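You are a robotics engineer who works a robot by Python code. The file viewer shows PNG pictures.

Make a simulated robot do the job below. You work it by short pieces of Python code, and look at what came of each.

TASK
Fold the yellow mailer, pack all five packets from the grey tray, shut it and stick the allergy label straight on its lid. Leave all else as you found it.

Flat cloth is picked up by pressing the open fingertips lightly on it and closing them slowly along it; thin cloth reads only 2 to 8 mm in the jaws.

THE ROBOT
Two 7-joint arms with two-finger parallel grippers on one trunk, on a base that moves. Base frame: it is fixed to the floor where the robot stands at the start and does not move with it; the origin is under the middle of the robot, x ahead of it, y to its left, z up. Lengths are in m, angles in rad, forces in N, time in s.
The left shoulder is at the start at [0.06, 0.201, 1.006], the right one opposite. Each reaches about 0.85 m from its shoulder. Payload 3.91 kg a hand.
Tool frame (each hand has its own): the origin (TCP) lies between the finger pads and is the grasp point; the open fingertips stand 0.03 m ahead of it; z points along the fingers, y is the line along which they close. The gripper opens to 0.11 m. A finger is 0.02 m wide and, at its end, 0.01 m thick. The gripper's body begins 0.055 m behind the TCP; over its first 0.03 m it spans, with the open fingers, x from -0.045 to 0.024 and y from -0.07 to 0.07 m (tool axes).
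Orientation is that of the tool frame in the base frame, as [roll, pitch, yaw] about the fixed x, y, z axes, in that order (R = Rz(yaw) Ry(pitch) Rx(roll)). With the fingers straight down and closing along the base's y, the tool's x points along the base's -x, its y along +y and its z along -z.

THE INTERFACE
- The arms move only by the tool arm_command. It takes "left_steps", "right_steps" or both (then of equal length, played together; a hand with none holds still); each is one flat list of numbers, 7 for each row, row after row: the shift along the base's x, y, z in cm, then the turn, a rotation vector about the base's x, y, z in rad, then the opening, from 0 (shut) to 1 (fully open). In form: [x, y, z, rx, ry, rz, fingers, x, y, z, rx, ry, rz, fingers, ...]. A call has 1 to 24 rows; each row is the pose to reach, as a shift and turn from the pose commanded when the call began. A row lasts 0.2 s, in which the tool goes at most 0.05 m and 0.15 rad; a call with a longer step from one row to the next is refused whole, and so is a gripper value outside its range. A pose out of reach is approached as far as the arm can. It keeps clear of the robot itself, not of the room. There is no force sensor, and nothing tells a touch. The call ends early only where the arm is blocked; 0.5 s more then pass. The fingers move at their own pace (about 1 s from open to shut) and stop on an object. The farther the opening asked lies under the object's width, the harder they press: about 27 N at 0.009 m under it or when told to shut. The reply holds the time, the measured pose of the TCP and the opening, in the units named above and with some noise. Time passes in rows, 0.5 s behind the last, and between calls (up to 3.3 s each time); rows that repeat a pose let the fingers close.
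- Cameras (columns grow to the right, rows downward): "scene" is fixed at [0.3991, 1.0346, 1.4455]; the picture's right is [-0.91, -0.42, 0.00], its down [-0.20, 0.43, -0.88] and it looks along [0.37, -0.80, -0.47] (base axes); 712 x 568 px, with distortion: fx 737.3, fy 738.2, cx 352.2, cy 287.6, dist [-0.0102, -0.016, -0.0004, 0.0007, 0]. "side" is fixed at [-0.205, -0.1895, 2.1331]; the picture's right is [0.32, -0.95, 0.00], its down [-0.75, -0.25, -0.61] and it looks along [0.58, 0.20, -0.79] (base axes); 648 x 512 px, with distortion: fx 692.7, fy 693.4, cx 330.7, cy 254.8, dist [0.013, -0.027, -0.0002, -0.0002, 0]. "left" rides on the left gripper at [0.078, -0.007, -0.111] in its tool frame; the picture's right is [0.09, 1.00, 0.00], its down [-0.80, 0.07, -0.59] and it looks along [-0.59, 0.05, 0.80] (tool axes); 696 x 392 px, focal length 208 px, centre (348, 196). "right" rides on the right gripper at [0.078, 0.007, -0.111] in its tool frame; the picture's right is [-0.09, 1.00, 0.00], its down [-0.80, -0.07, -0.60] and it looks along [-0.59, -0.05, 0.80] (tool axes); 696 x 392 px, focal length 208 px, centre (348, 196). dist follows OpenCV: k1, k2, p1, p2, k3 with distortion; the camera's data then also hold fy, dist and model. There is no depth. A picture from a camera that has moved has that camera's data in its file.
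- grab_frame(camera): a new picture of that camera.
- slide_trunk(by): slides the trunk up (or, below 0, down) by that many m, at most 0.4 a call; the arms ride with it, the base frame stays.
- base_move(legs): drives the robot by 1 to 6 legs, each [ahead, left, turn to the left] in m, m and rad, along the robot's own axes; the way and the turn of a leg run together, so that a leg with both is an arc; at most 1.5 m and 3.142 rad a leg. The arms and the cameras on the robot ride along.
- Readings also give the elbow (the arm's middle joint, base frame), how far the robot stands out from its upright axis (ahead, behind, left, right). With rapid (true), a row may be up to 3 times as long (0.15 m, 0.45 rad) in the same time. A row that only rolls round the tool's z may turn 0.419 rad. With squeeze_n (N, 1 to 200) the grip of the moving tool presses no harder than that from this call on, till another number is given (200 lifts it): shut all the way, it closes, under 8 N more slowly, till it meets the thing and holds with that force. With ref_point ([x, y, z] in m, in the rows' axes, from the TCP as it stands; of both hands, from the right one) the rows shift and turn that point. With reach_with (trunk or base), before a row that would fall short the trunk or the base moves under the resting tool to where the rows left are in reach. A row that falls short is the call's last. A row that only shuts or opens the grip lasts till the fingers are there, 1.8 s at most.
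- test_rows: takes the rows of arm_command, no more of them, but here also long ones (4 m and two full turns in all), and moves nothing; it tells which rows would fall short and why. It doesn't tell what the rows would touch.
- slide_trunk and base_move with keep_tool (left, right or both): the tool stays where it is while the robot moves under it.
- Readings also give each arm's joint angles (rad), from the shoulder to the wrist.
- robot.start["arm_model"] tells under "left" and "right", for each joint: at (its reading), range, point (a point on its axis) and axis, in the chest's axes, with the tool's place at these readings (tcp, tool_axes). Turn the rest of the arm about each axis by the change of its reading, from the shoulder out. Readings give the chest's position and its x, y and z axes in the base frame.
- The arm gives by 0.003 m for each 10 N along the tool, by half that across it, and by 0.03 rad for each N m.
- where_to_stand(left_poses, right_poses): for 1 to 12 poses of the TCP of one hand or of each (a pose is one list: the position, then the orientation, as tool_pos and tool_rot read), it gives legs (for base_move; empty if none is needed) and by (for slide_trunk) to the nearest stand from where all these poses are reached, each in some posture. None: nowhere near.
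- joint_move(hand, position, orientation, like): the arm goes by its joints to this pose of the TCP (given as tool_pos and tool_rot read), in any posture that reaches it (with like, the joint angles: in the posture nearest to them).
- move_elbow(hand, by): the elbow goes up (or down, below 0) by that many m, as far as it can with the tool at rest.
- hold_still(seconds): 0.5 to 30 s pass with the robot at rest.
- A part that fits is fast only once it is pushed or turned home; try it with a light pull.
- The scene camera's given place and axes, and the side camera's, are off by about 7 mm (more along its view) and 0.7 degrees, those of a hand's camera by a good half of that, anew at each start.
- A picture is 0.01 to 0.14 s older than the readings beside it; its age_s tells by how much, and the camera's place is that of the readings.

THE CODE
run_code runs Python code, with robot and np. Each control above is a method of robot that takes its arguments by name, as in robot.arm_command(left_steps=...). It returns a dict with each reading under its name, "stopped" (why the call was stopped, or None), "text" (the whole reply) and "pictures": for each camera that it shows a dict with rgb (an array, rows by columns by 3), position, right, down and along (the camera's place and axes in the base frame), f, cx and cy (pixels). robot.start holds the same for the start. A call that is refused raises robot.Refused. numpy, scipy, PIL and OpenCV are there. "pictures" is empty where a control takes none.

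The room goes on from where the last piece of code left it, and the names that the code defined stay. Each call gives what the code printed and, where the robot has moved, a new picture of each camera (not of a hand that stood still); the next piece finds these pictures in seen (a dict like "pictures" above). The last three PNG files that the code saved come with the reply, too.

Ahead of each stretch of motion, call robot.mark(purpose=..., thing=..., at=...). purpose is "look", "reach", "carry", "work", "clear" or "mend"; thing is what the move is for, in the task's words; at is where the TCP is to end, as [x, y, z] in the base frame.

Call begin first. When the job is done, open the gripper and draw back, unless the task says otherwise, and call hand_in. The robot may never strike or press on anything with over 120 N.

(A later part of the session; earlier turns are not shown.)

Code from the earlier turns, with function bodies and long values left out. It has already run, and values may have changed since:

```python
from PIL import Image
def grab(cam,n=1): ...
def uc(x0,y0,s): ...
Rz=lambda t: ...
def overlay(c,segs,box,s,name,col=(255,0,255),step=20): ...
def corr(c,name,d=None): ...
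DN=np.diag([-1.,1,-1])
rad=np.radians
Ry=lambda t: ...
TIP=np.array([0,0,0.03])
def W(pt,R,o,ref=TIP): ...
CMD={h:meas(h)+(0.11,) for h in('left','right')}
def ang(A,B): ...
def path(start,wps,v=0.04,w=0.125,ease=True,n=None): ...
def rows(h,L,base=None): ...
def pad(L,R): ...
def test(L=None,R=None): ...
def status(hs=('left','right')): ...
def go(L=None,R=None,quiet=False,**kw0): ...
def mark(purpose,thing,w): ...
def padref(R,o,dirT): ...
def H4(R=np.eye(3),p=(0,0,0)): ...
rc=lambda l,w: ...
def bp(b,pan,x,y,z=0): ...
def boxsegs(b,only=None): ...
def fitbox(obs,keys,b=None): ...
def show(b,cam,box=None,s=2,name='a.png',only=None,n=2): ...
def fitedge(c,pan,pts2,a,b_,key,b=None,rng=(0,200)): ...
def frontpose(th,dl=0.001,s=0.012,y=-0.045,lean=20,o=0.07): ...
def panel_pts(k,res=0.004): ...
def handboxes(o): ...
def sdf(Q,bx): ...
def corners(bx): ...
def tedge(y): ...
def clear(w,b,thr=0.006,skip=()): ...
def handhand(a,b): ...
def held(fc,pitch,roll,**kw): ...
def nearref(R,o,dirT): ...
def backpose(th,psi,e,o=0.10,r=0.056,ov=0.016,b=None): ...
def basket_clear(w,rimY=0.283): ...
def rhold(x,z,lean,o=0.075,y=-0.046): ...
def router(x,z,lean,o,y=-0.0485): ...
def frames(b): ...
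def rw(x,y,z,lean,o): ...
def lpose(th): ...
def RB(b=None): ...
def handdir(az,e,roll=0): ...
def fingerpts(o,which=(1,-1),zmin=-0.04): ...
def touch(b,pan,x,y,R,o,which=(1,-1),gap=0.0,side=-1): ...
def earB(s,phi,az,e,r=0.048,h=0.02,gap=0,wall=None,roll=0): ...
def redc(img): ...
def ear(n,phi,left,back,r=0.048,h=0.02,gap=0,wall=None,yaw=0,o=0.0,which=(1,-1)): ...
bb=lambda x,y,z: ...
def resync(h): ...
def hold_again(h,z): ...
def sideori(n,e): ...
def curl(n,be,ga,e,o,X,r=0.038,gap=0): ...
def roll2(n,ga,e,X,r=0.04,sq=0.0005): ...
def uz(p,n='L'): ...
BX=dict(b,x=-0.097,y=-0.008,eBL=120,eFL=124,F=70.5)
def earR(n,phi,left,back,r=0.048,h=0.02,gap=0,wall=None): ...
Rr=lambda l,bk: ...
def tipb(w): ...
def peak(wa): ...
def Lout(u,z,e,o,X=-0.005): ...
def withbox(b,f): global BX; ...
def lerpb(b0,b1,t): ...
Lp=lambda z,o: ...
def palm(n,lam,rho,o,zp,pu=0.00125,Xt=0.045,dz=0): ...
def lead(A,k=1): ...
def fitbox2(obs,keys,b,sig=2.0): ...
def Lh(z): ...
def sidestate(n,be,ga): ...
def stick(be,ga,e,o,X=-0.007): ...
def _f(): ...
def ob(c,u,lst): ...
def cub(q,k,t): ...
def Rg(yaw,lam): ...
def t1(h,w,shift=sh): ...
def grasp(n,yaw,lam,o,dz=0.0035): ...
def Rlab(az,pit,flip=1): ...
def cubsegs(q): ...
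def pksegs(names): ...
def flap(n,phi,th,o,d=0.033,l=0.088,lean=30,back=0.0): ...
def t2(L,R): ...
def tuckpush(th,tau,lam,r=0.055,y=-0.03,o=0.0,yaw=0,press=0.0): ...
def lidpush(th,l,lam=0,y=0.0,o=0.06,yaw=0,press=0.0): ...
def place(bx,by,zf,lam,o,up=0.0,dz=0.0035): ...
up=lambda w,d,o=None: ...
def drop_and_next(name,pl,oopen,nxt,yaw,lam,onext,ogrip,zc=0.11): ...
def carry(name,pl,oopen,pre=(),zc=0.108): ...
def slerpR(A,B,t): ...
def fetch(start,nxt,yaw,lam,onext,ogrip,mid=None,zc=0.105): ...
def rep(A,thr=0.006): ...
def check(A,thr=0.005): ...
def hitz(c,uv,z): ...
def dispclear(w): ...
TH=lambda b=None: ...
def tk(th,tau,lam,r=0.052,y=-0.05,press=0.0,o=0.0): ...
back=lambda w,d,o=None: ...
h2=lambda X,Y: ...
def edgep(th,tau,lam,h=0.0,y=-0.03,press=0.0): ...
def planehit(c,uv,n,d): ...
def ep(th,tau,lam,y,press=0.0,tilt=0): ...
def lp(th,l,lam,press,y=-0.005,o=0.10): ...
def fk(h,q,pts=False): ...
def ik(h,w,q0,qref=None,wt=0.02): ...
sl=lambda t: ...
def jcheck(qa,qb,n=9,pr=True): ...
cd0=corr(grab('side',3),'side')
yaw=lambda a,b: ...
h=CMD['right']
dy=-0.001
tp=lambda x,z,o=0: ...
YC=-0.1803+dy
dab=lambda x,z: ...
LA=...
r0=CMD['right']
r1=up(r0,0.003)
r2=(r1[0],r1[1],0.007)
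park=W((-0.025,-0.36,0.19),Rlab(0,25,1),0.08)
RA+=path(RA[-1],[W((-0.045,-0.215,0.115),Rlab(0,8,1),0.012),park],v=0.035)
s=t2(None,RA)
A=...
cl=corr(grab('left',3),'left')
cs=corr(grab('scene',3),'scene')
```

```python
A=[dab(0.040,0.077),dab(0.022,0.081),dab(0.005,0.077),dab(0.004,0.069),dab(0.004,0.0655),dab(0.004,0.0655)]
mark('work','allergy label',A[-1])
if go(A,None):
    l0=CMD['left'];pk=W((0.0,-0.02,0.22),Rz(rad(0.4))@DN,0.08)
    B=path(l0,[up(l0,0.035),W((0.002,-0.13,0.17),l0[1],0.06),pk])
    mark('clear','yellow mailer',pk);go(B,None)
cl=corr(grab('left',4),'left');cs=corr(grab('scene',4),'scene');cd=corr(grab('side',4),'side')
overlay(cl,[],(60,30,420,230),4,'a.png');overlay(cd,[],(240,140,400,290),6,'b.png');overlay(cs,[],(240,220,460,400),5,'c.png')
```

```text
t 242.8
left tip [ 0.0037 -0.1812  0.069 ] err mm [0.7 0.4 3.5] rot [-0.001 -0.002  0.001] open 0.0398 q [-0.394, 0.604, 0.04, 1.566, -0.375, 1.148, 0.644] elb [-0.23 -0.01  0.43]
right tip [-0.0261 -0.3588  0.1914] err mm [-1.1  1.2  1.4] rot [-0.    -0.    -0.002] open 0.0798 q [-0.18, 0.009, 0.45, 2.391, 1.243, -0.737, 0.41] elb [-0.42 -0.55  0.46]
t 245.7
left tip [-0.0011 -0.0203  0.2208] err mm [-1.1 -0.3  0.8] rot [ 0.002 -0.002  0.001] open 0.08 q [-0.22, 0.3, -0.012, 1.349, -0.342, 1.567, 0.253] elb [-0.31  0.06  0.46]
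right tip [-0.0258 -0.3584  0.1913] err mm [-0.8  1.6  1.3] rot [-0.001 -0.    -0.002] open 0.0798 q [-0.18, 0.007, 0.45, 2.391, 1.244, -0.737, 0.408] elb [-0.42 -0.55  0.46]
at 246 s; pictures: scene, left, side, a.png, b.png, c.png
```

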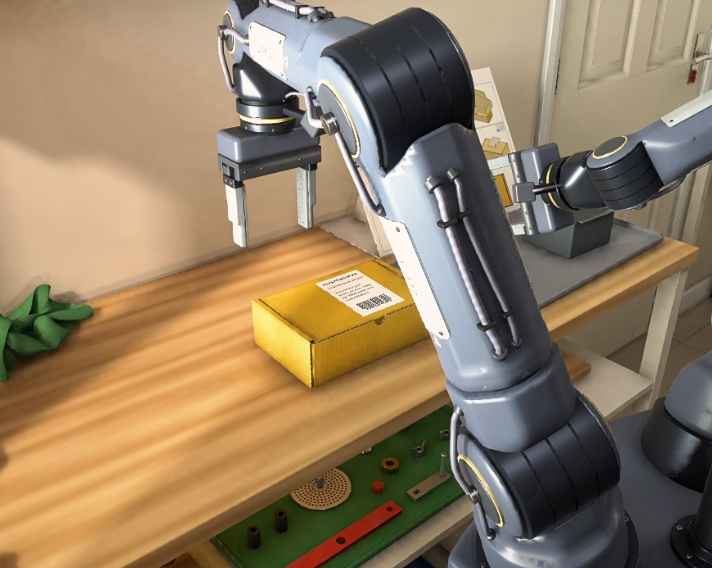

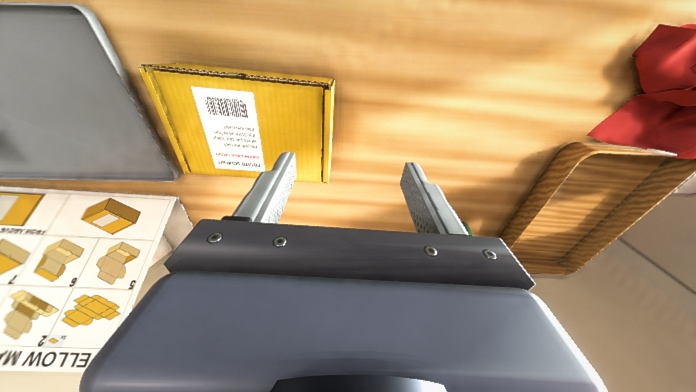

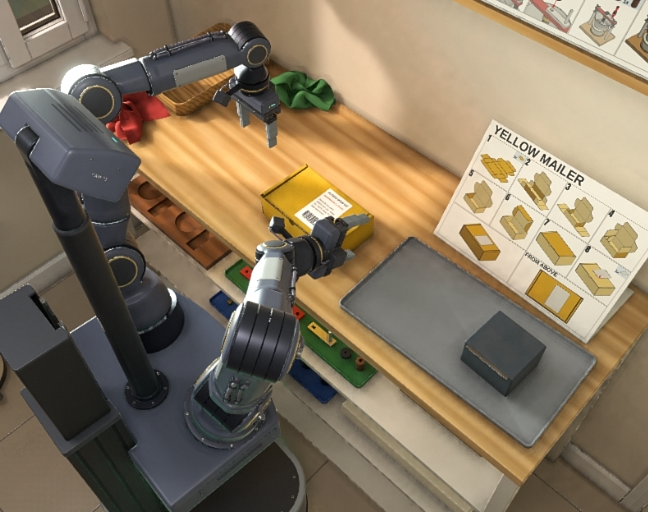

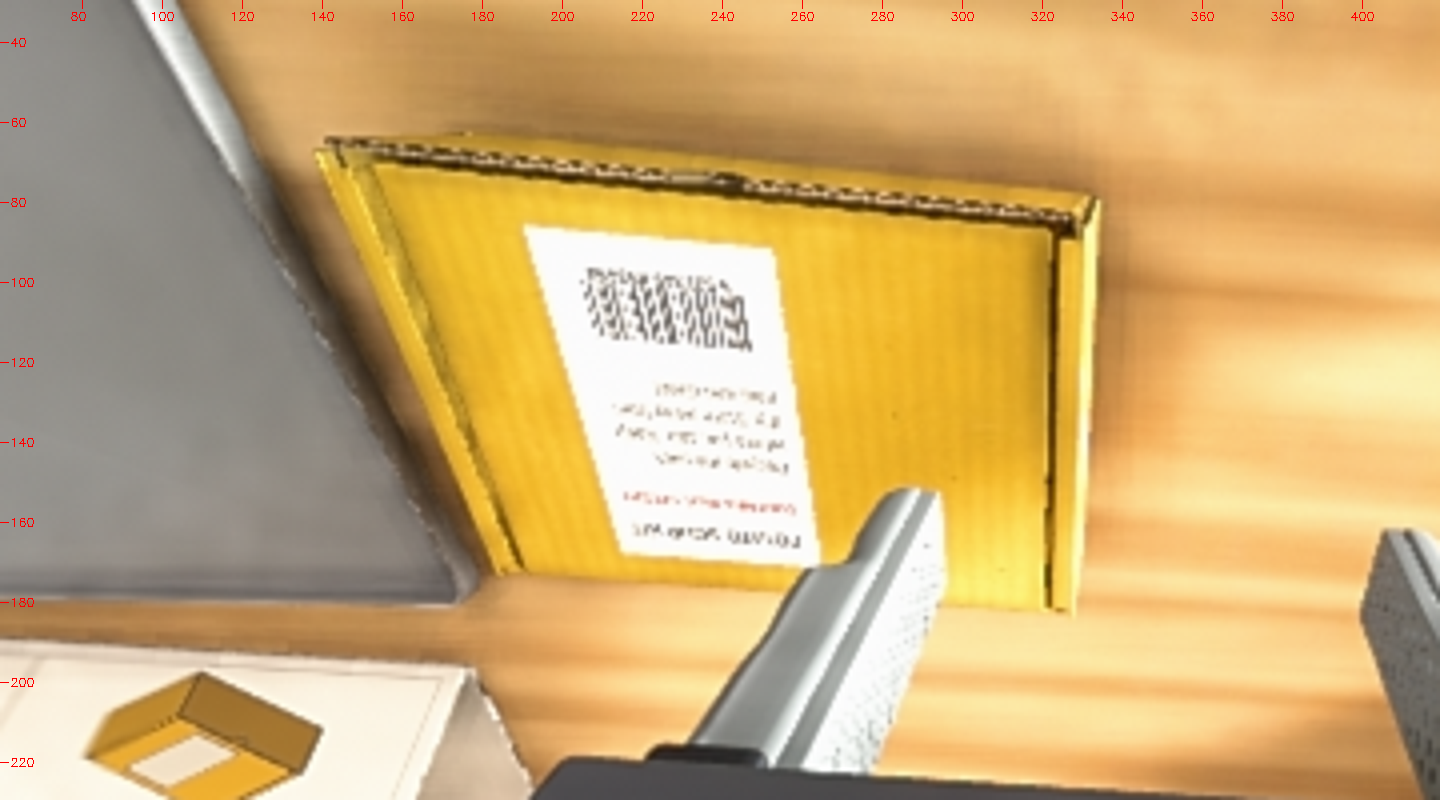

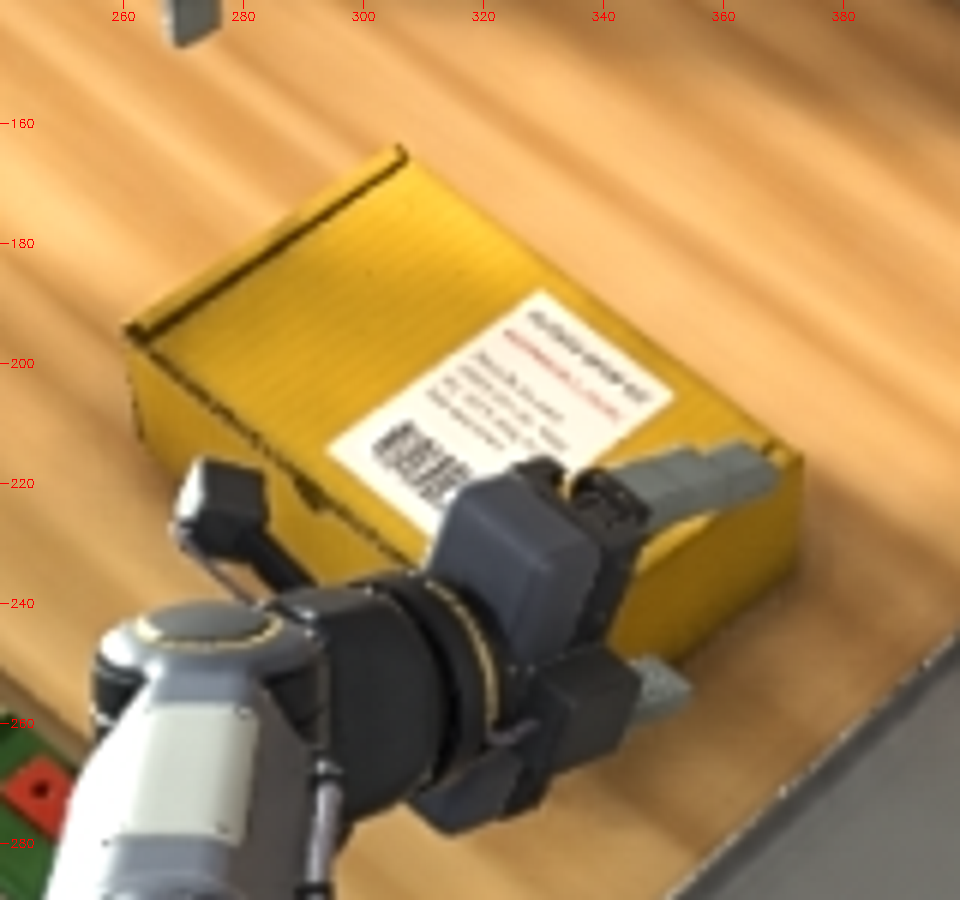

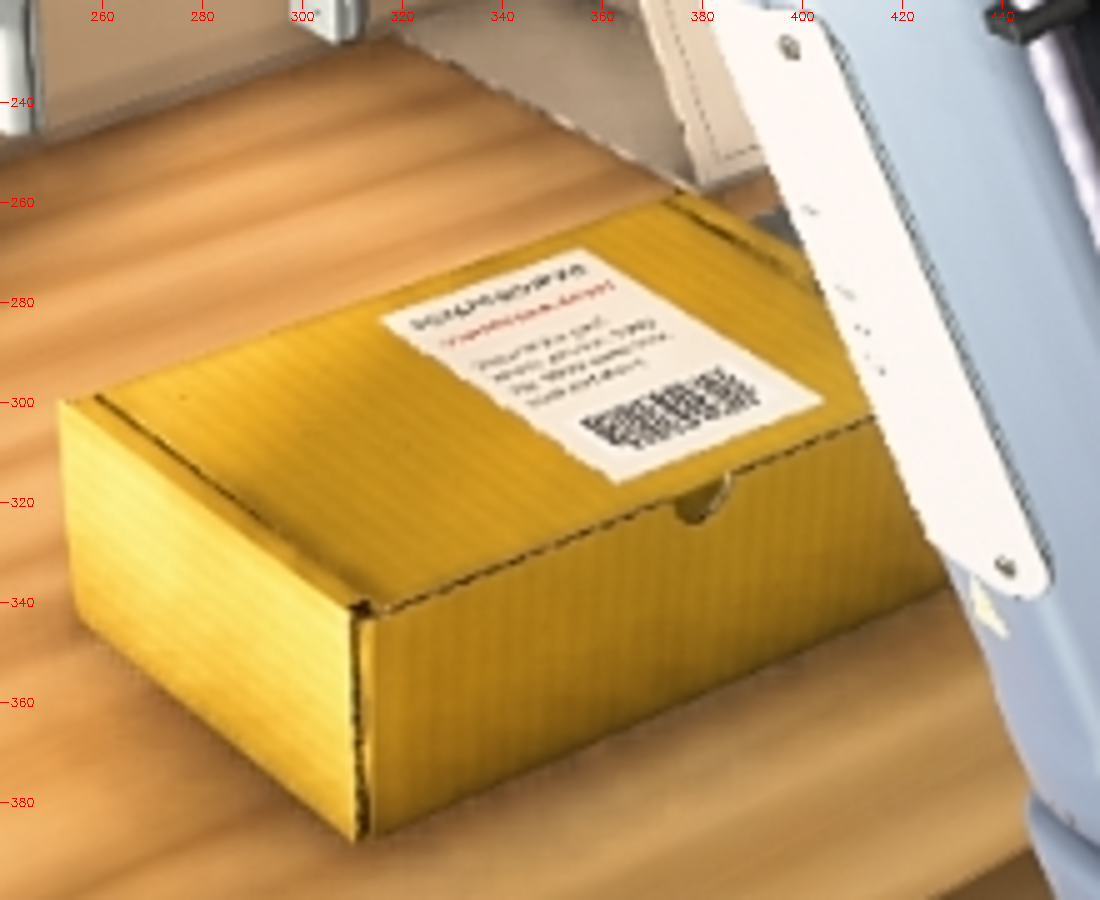

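```python
ul=uc(60,30,4);z=0.071
Lq=[hitz(cl,ul(*p),z) for p in((524,225),(773,249),(820,567),(620,553))];Dq=[hitz(cl,ul(*p),z) for p in((374,163),(1048,230),(1044,606),(524,571))]
print('label',np.round(Lq,4),'lid',np.round(Dq,4))
f=lambda Q:np.mean([yaw(Q[0],Q[3]),yaw(Q[1],Q[2]),yaw(Q[0],Q[1])-90,yaw(Q[3],Q[2])-90])
print('yaw label',f(Lq),'lid',f(Dq),'centre offset',np.mean(Lq,0)-np.mean(Dq,0))
s0=robot.start['pictures']['side']['rgb'];e0=robot.start['pictures']['scene']['rgb']
Image.fromarray(np.hstack([s0,cd['rgb']])).save('a.png')
Image.fromarray(np.vstack([np.hstack([s0[10:170,70:360],cd0['rgb'][10:170,70:360]]),np.hstack([s0[280:440,330:620],cd['rgb'][280:440,330:620]])])).resize((1450,800),Image.BICUBIC).save('b.png')
```

```text
label [[-0.0171 -0.2197  0.071 ]
 [-0.0172 -0.1437  0.071 ]
 [ 0.0982 -0.1458  0.071 ]
 [ 0.0991 -0.2232  0.071 ]] lid [[-0.0302 -0.2585  0.071 ]
 [-0.0306 -0.0574  0.071 ]
 [ 0.1084 -0.0568  0.071 ]
 [ 0.111  -0.2638  0.071 ]]
yaw label -0.5037015735402293 lid -0.2720278823579637 centre offset [ 0.0011 -0.024   0.    ]
at 246 s; pictures: a.png, b.png
```

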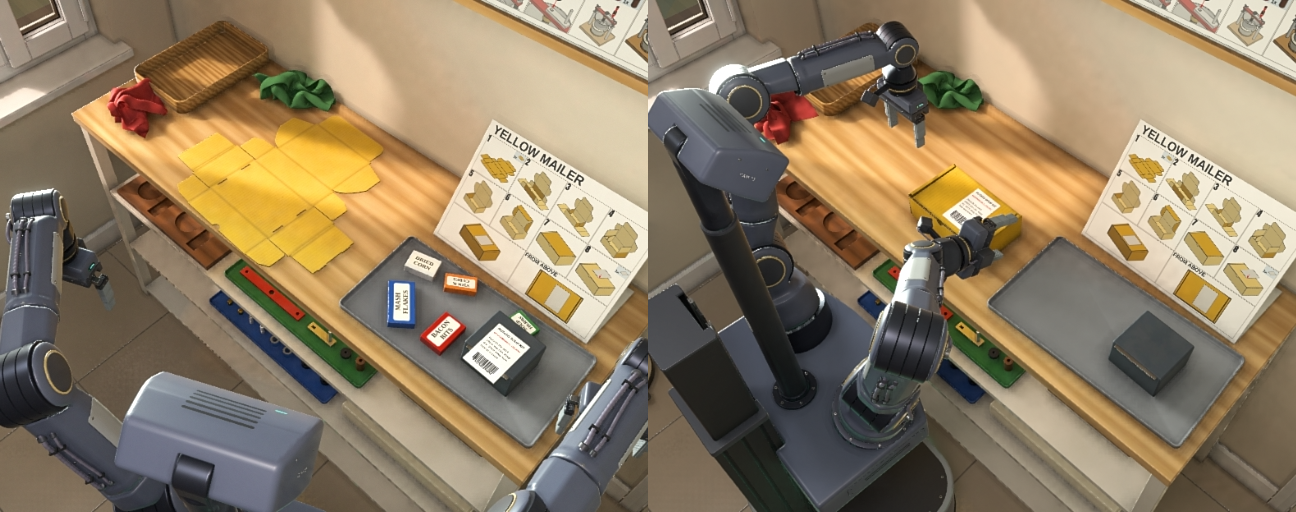

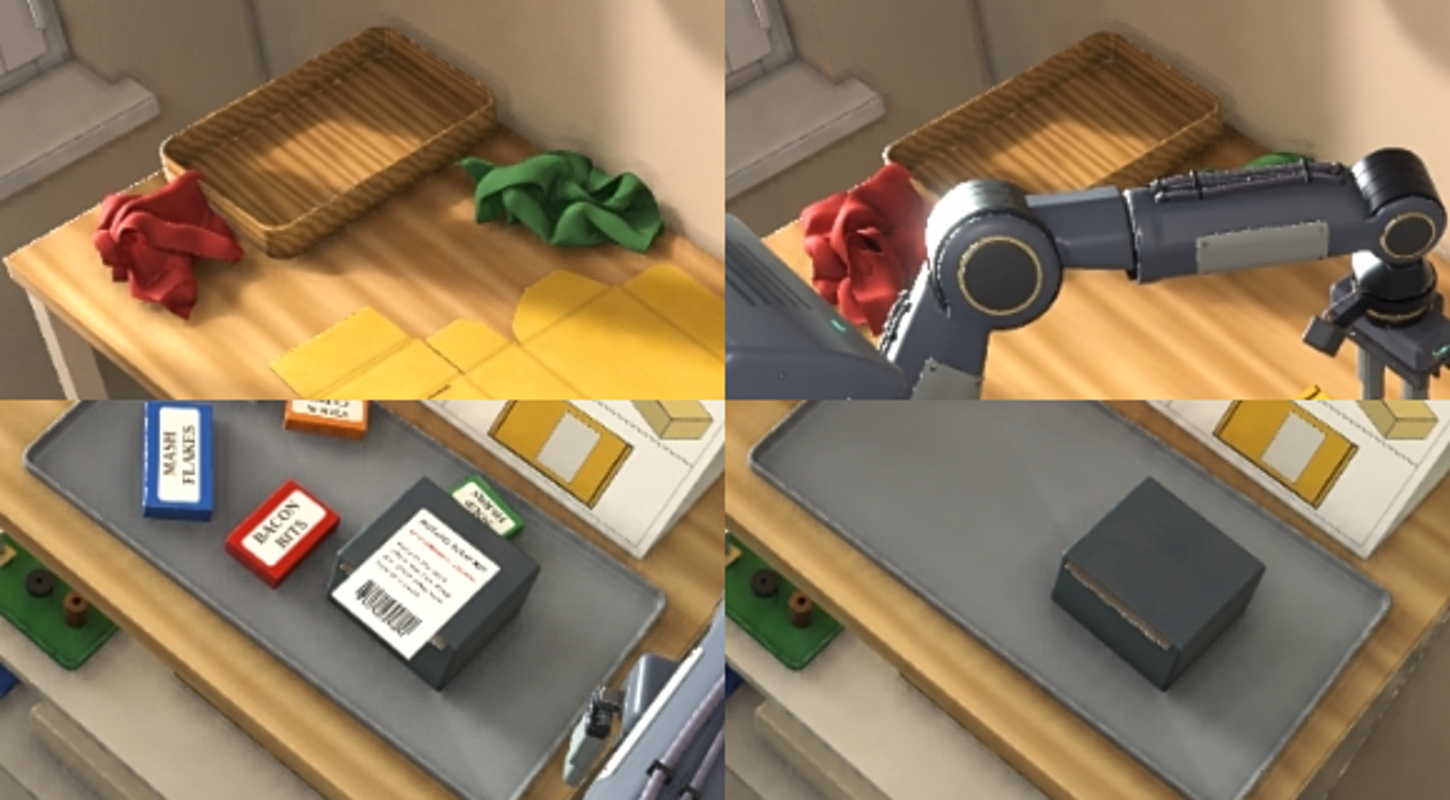

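Request:
hand_in()

```text
Handed in.
```

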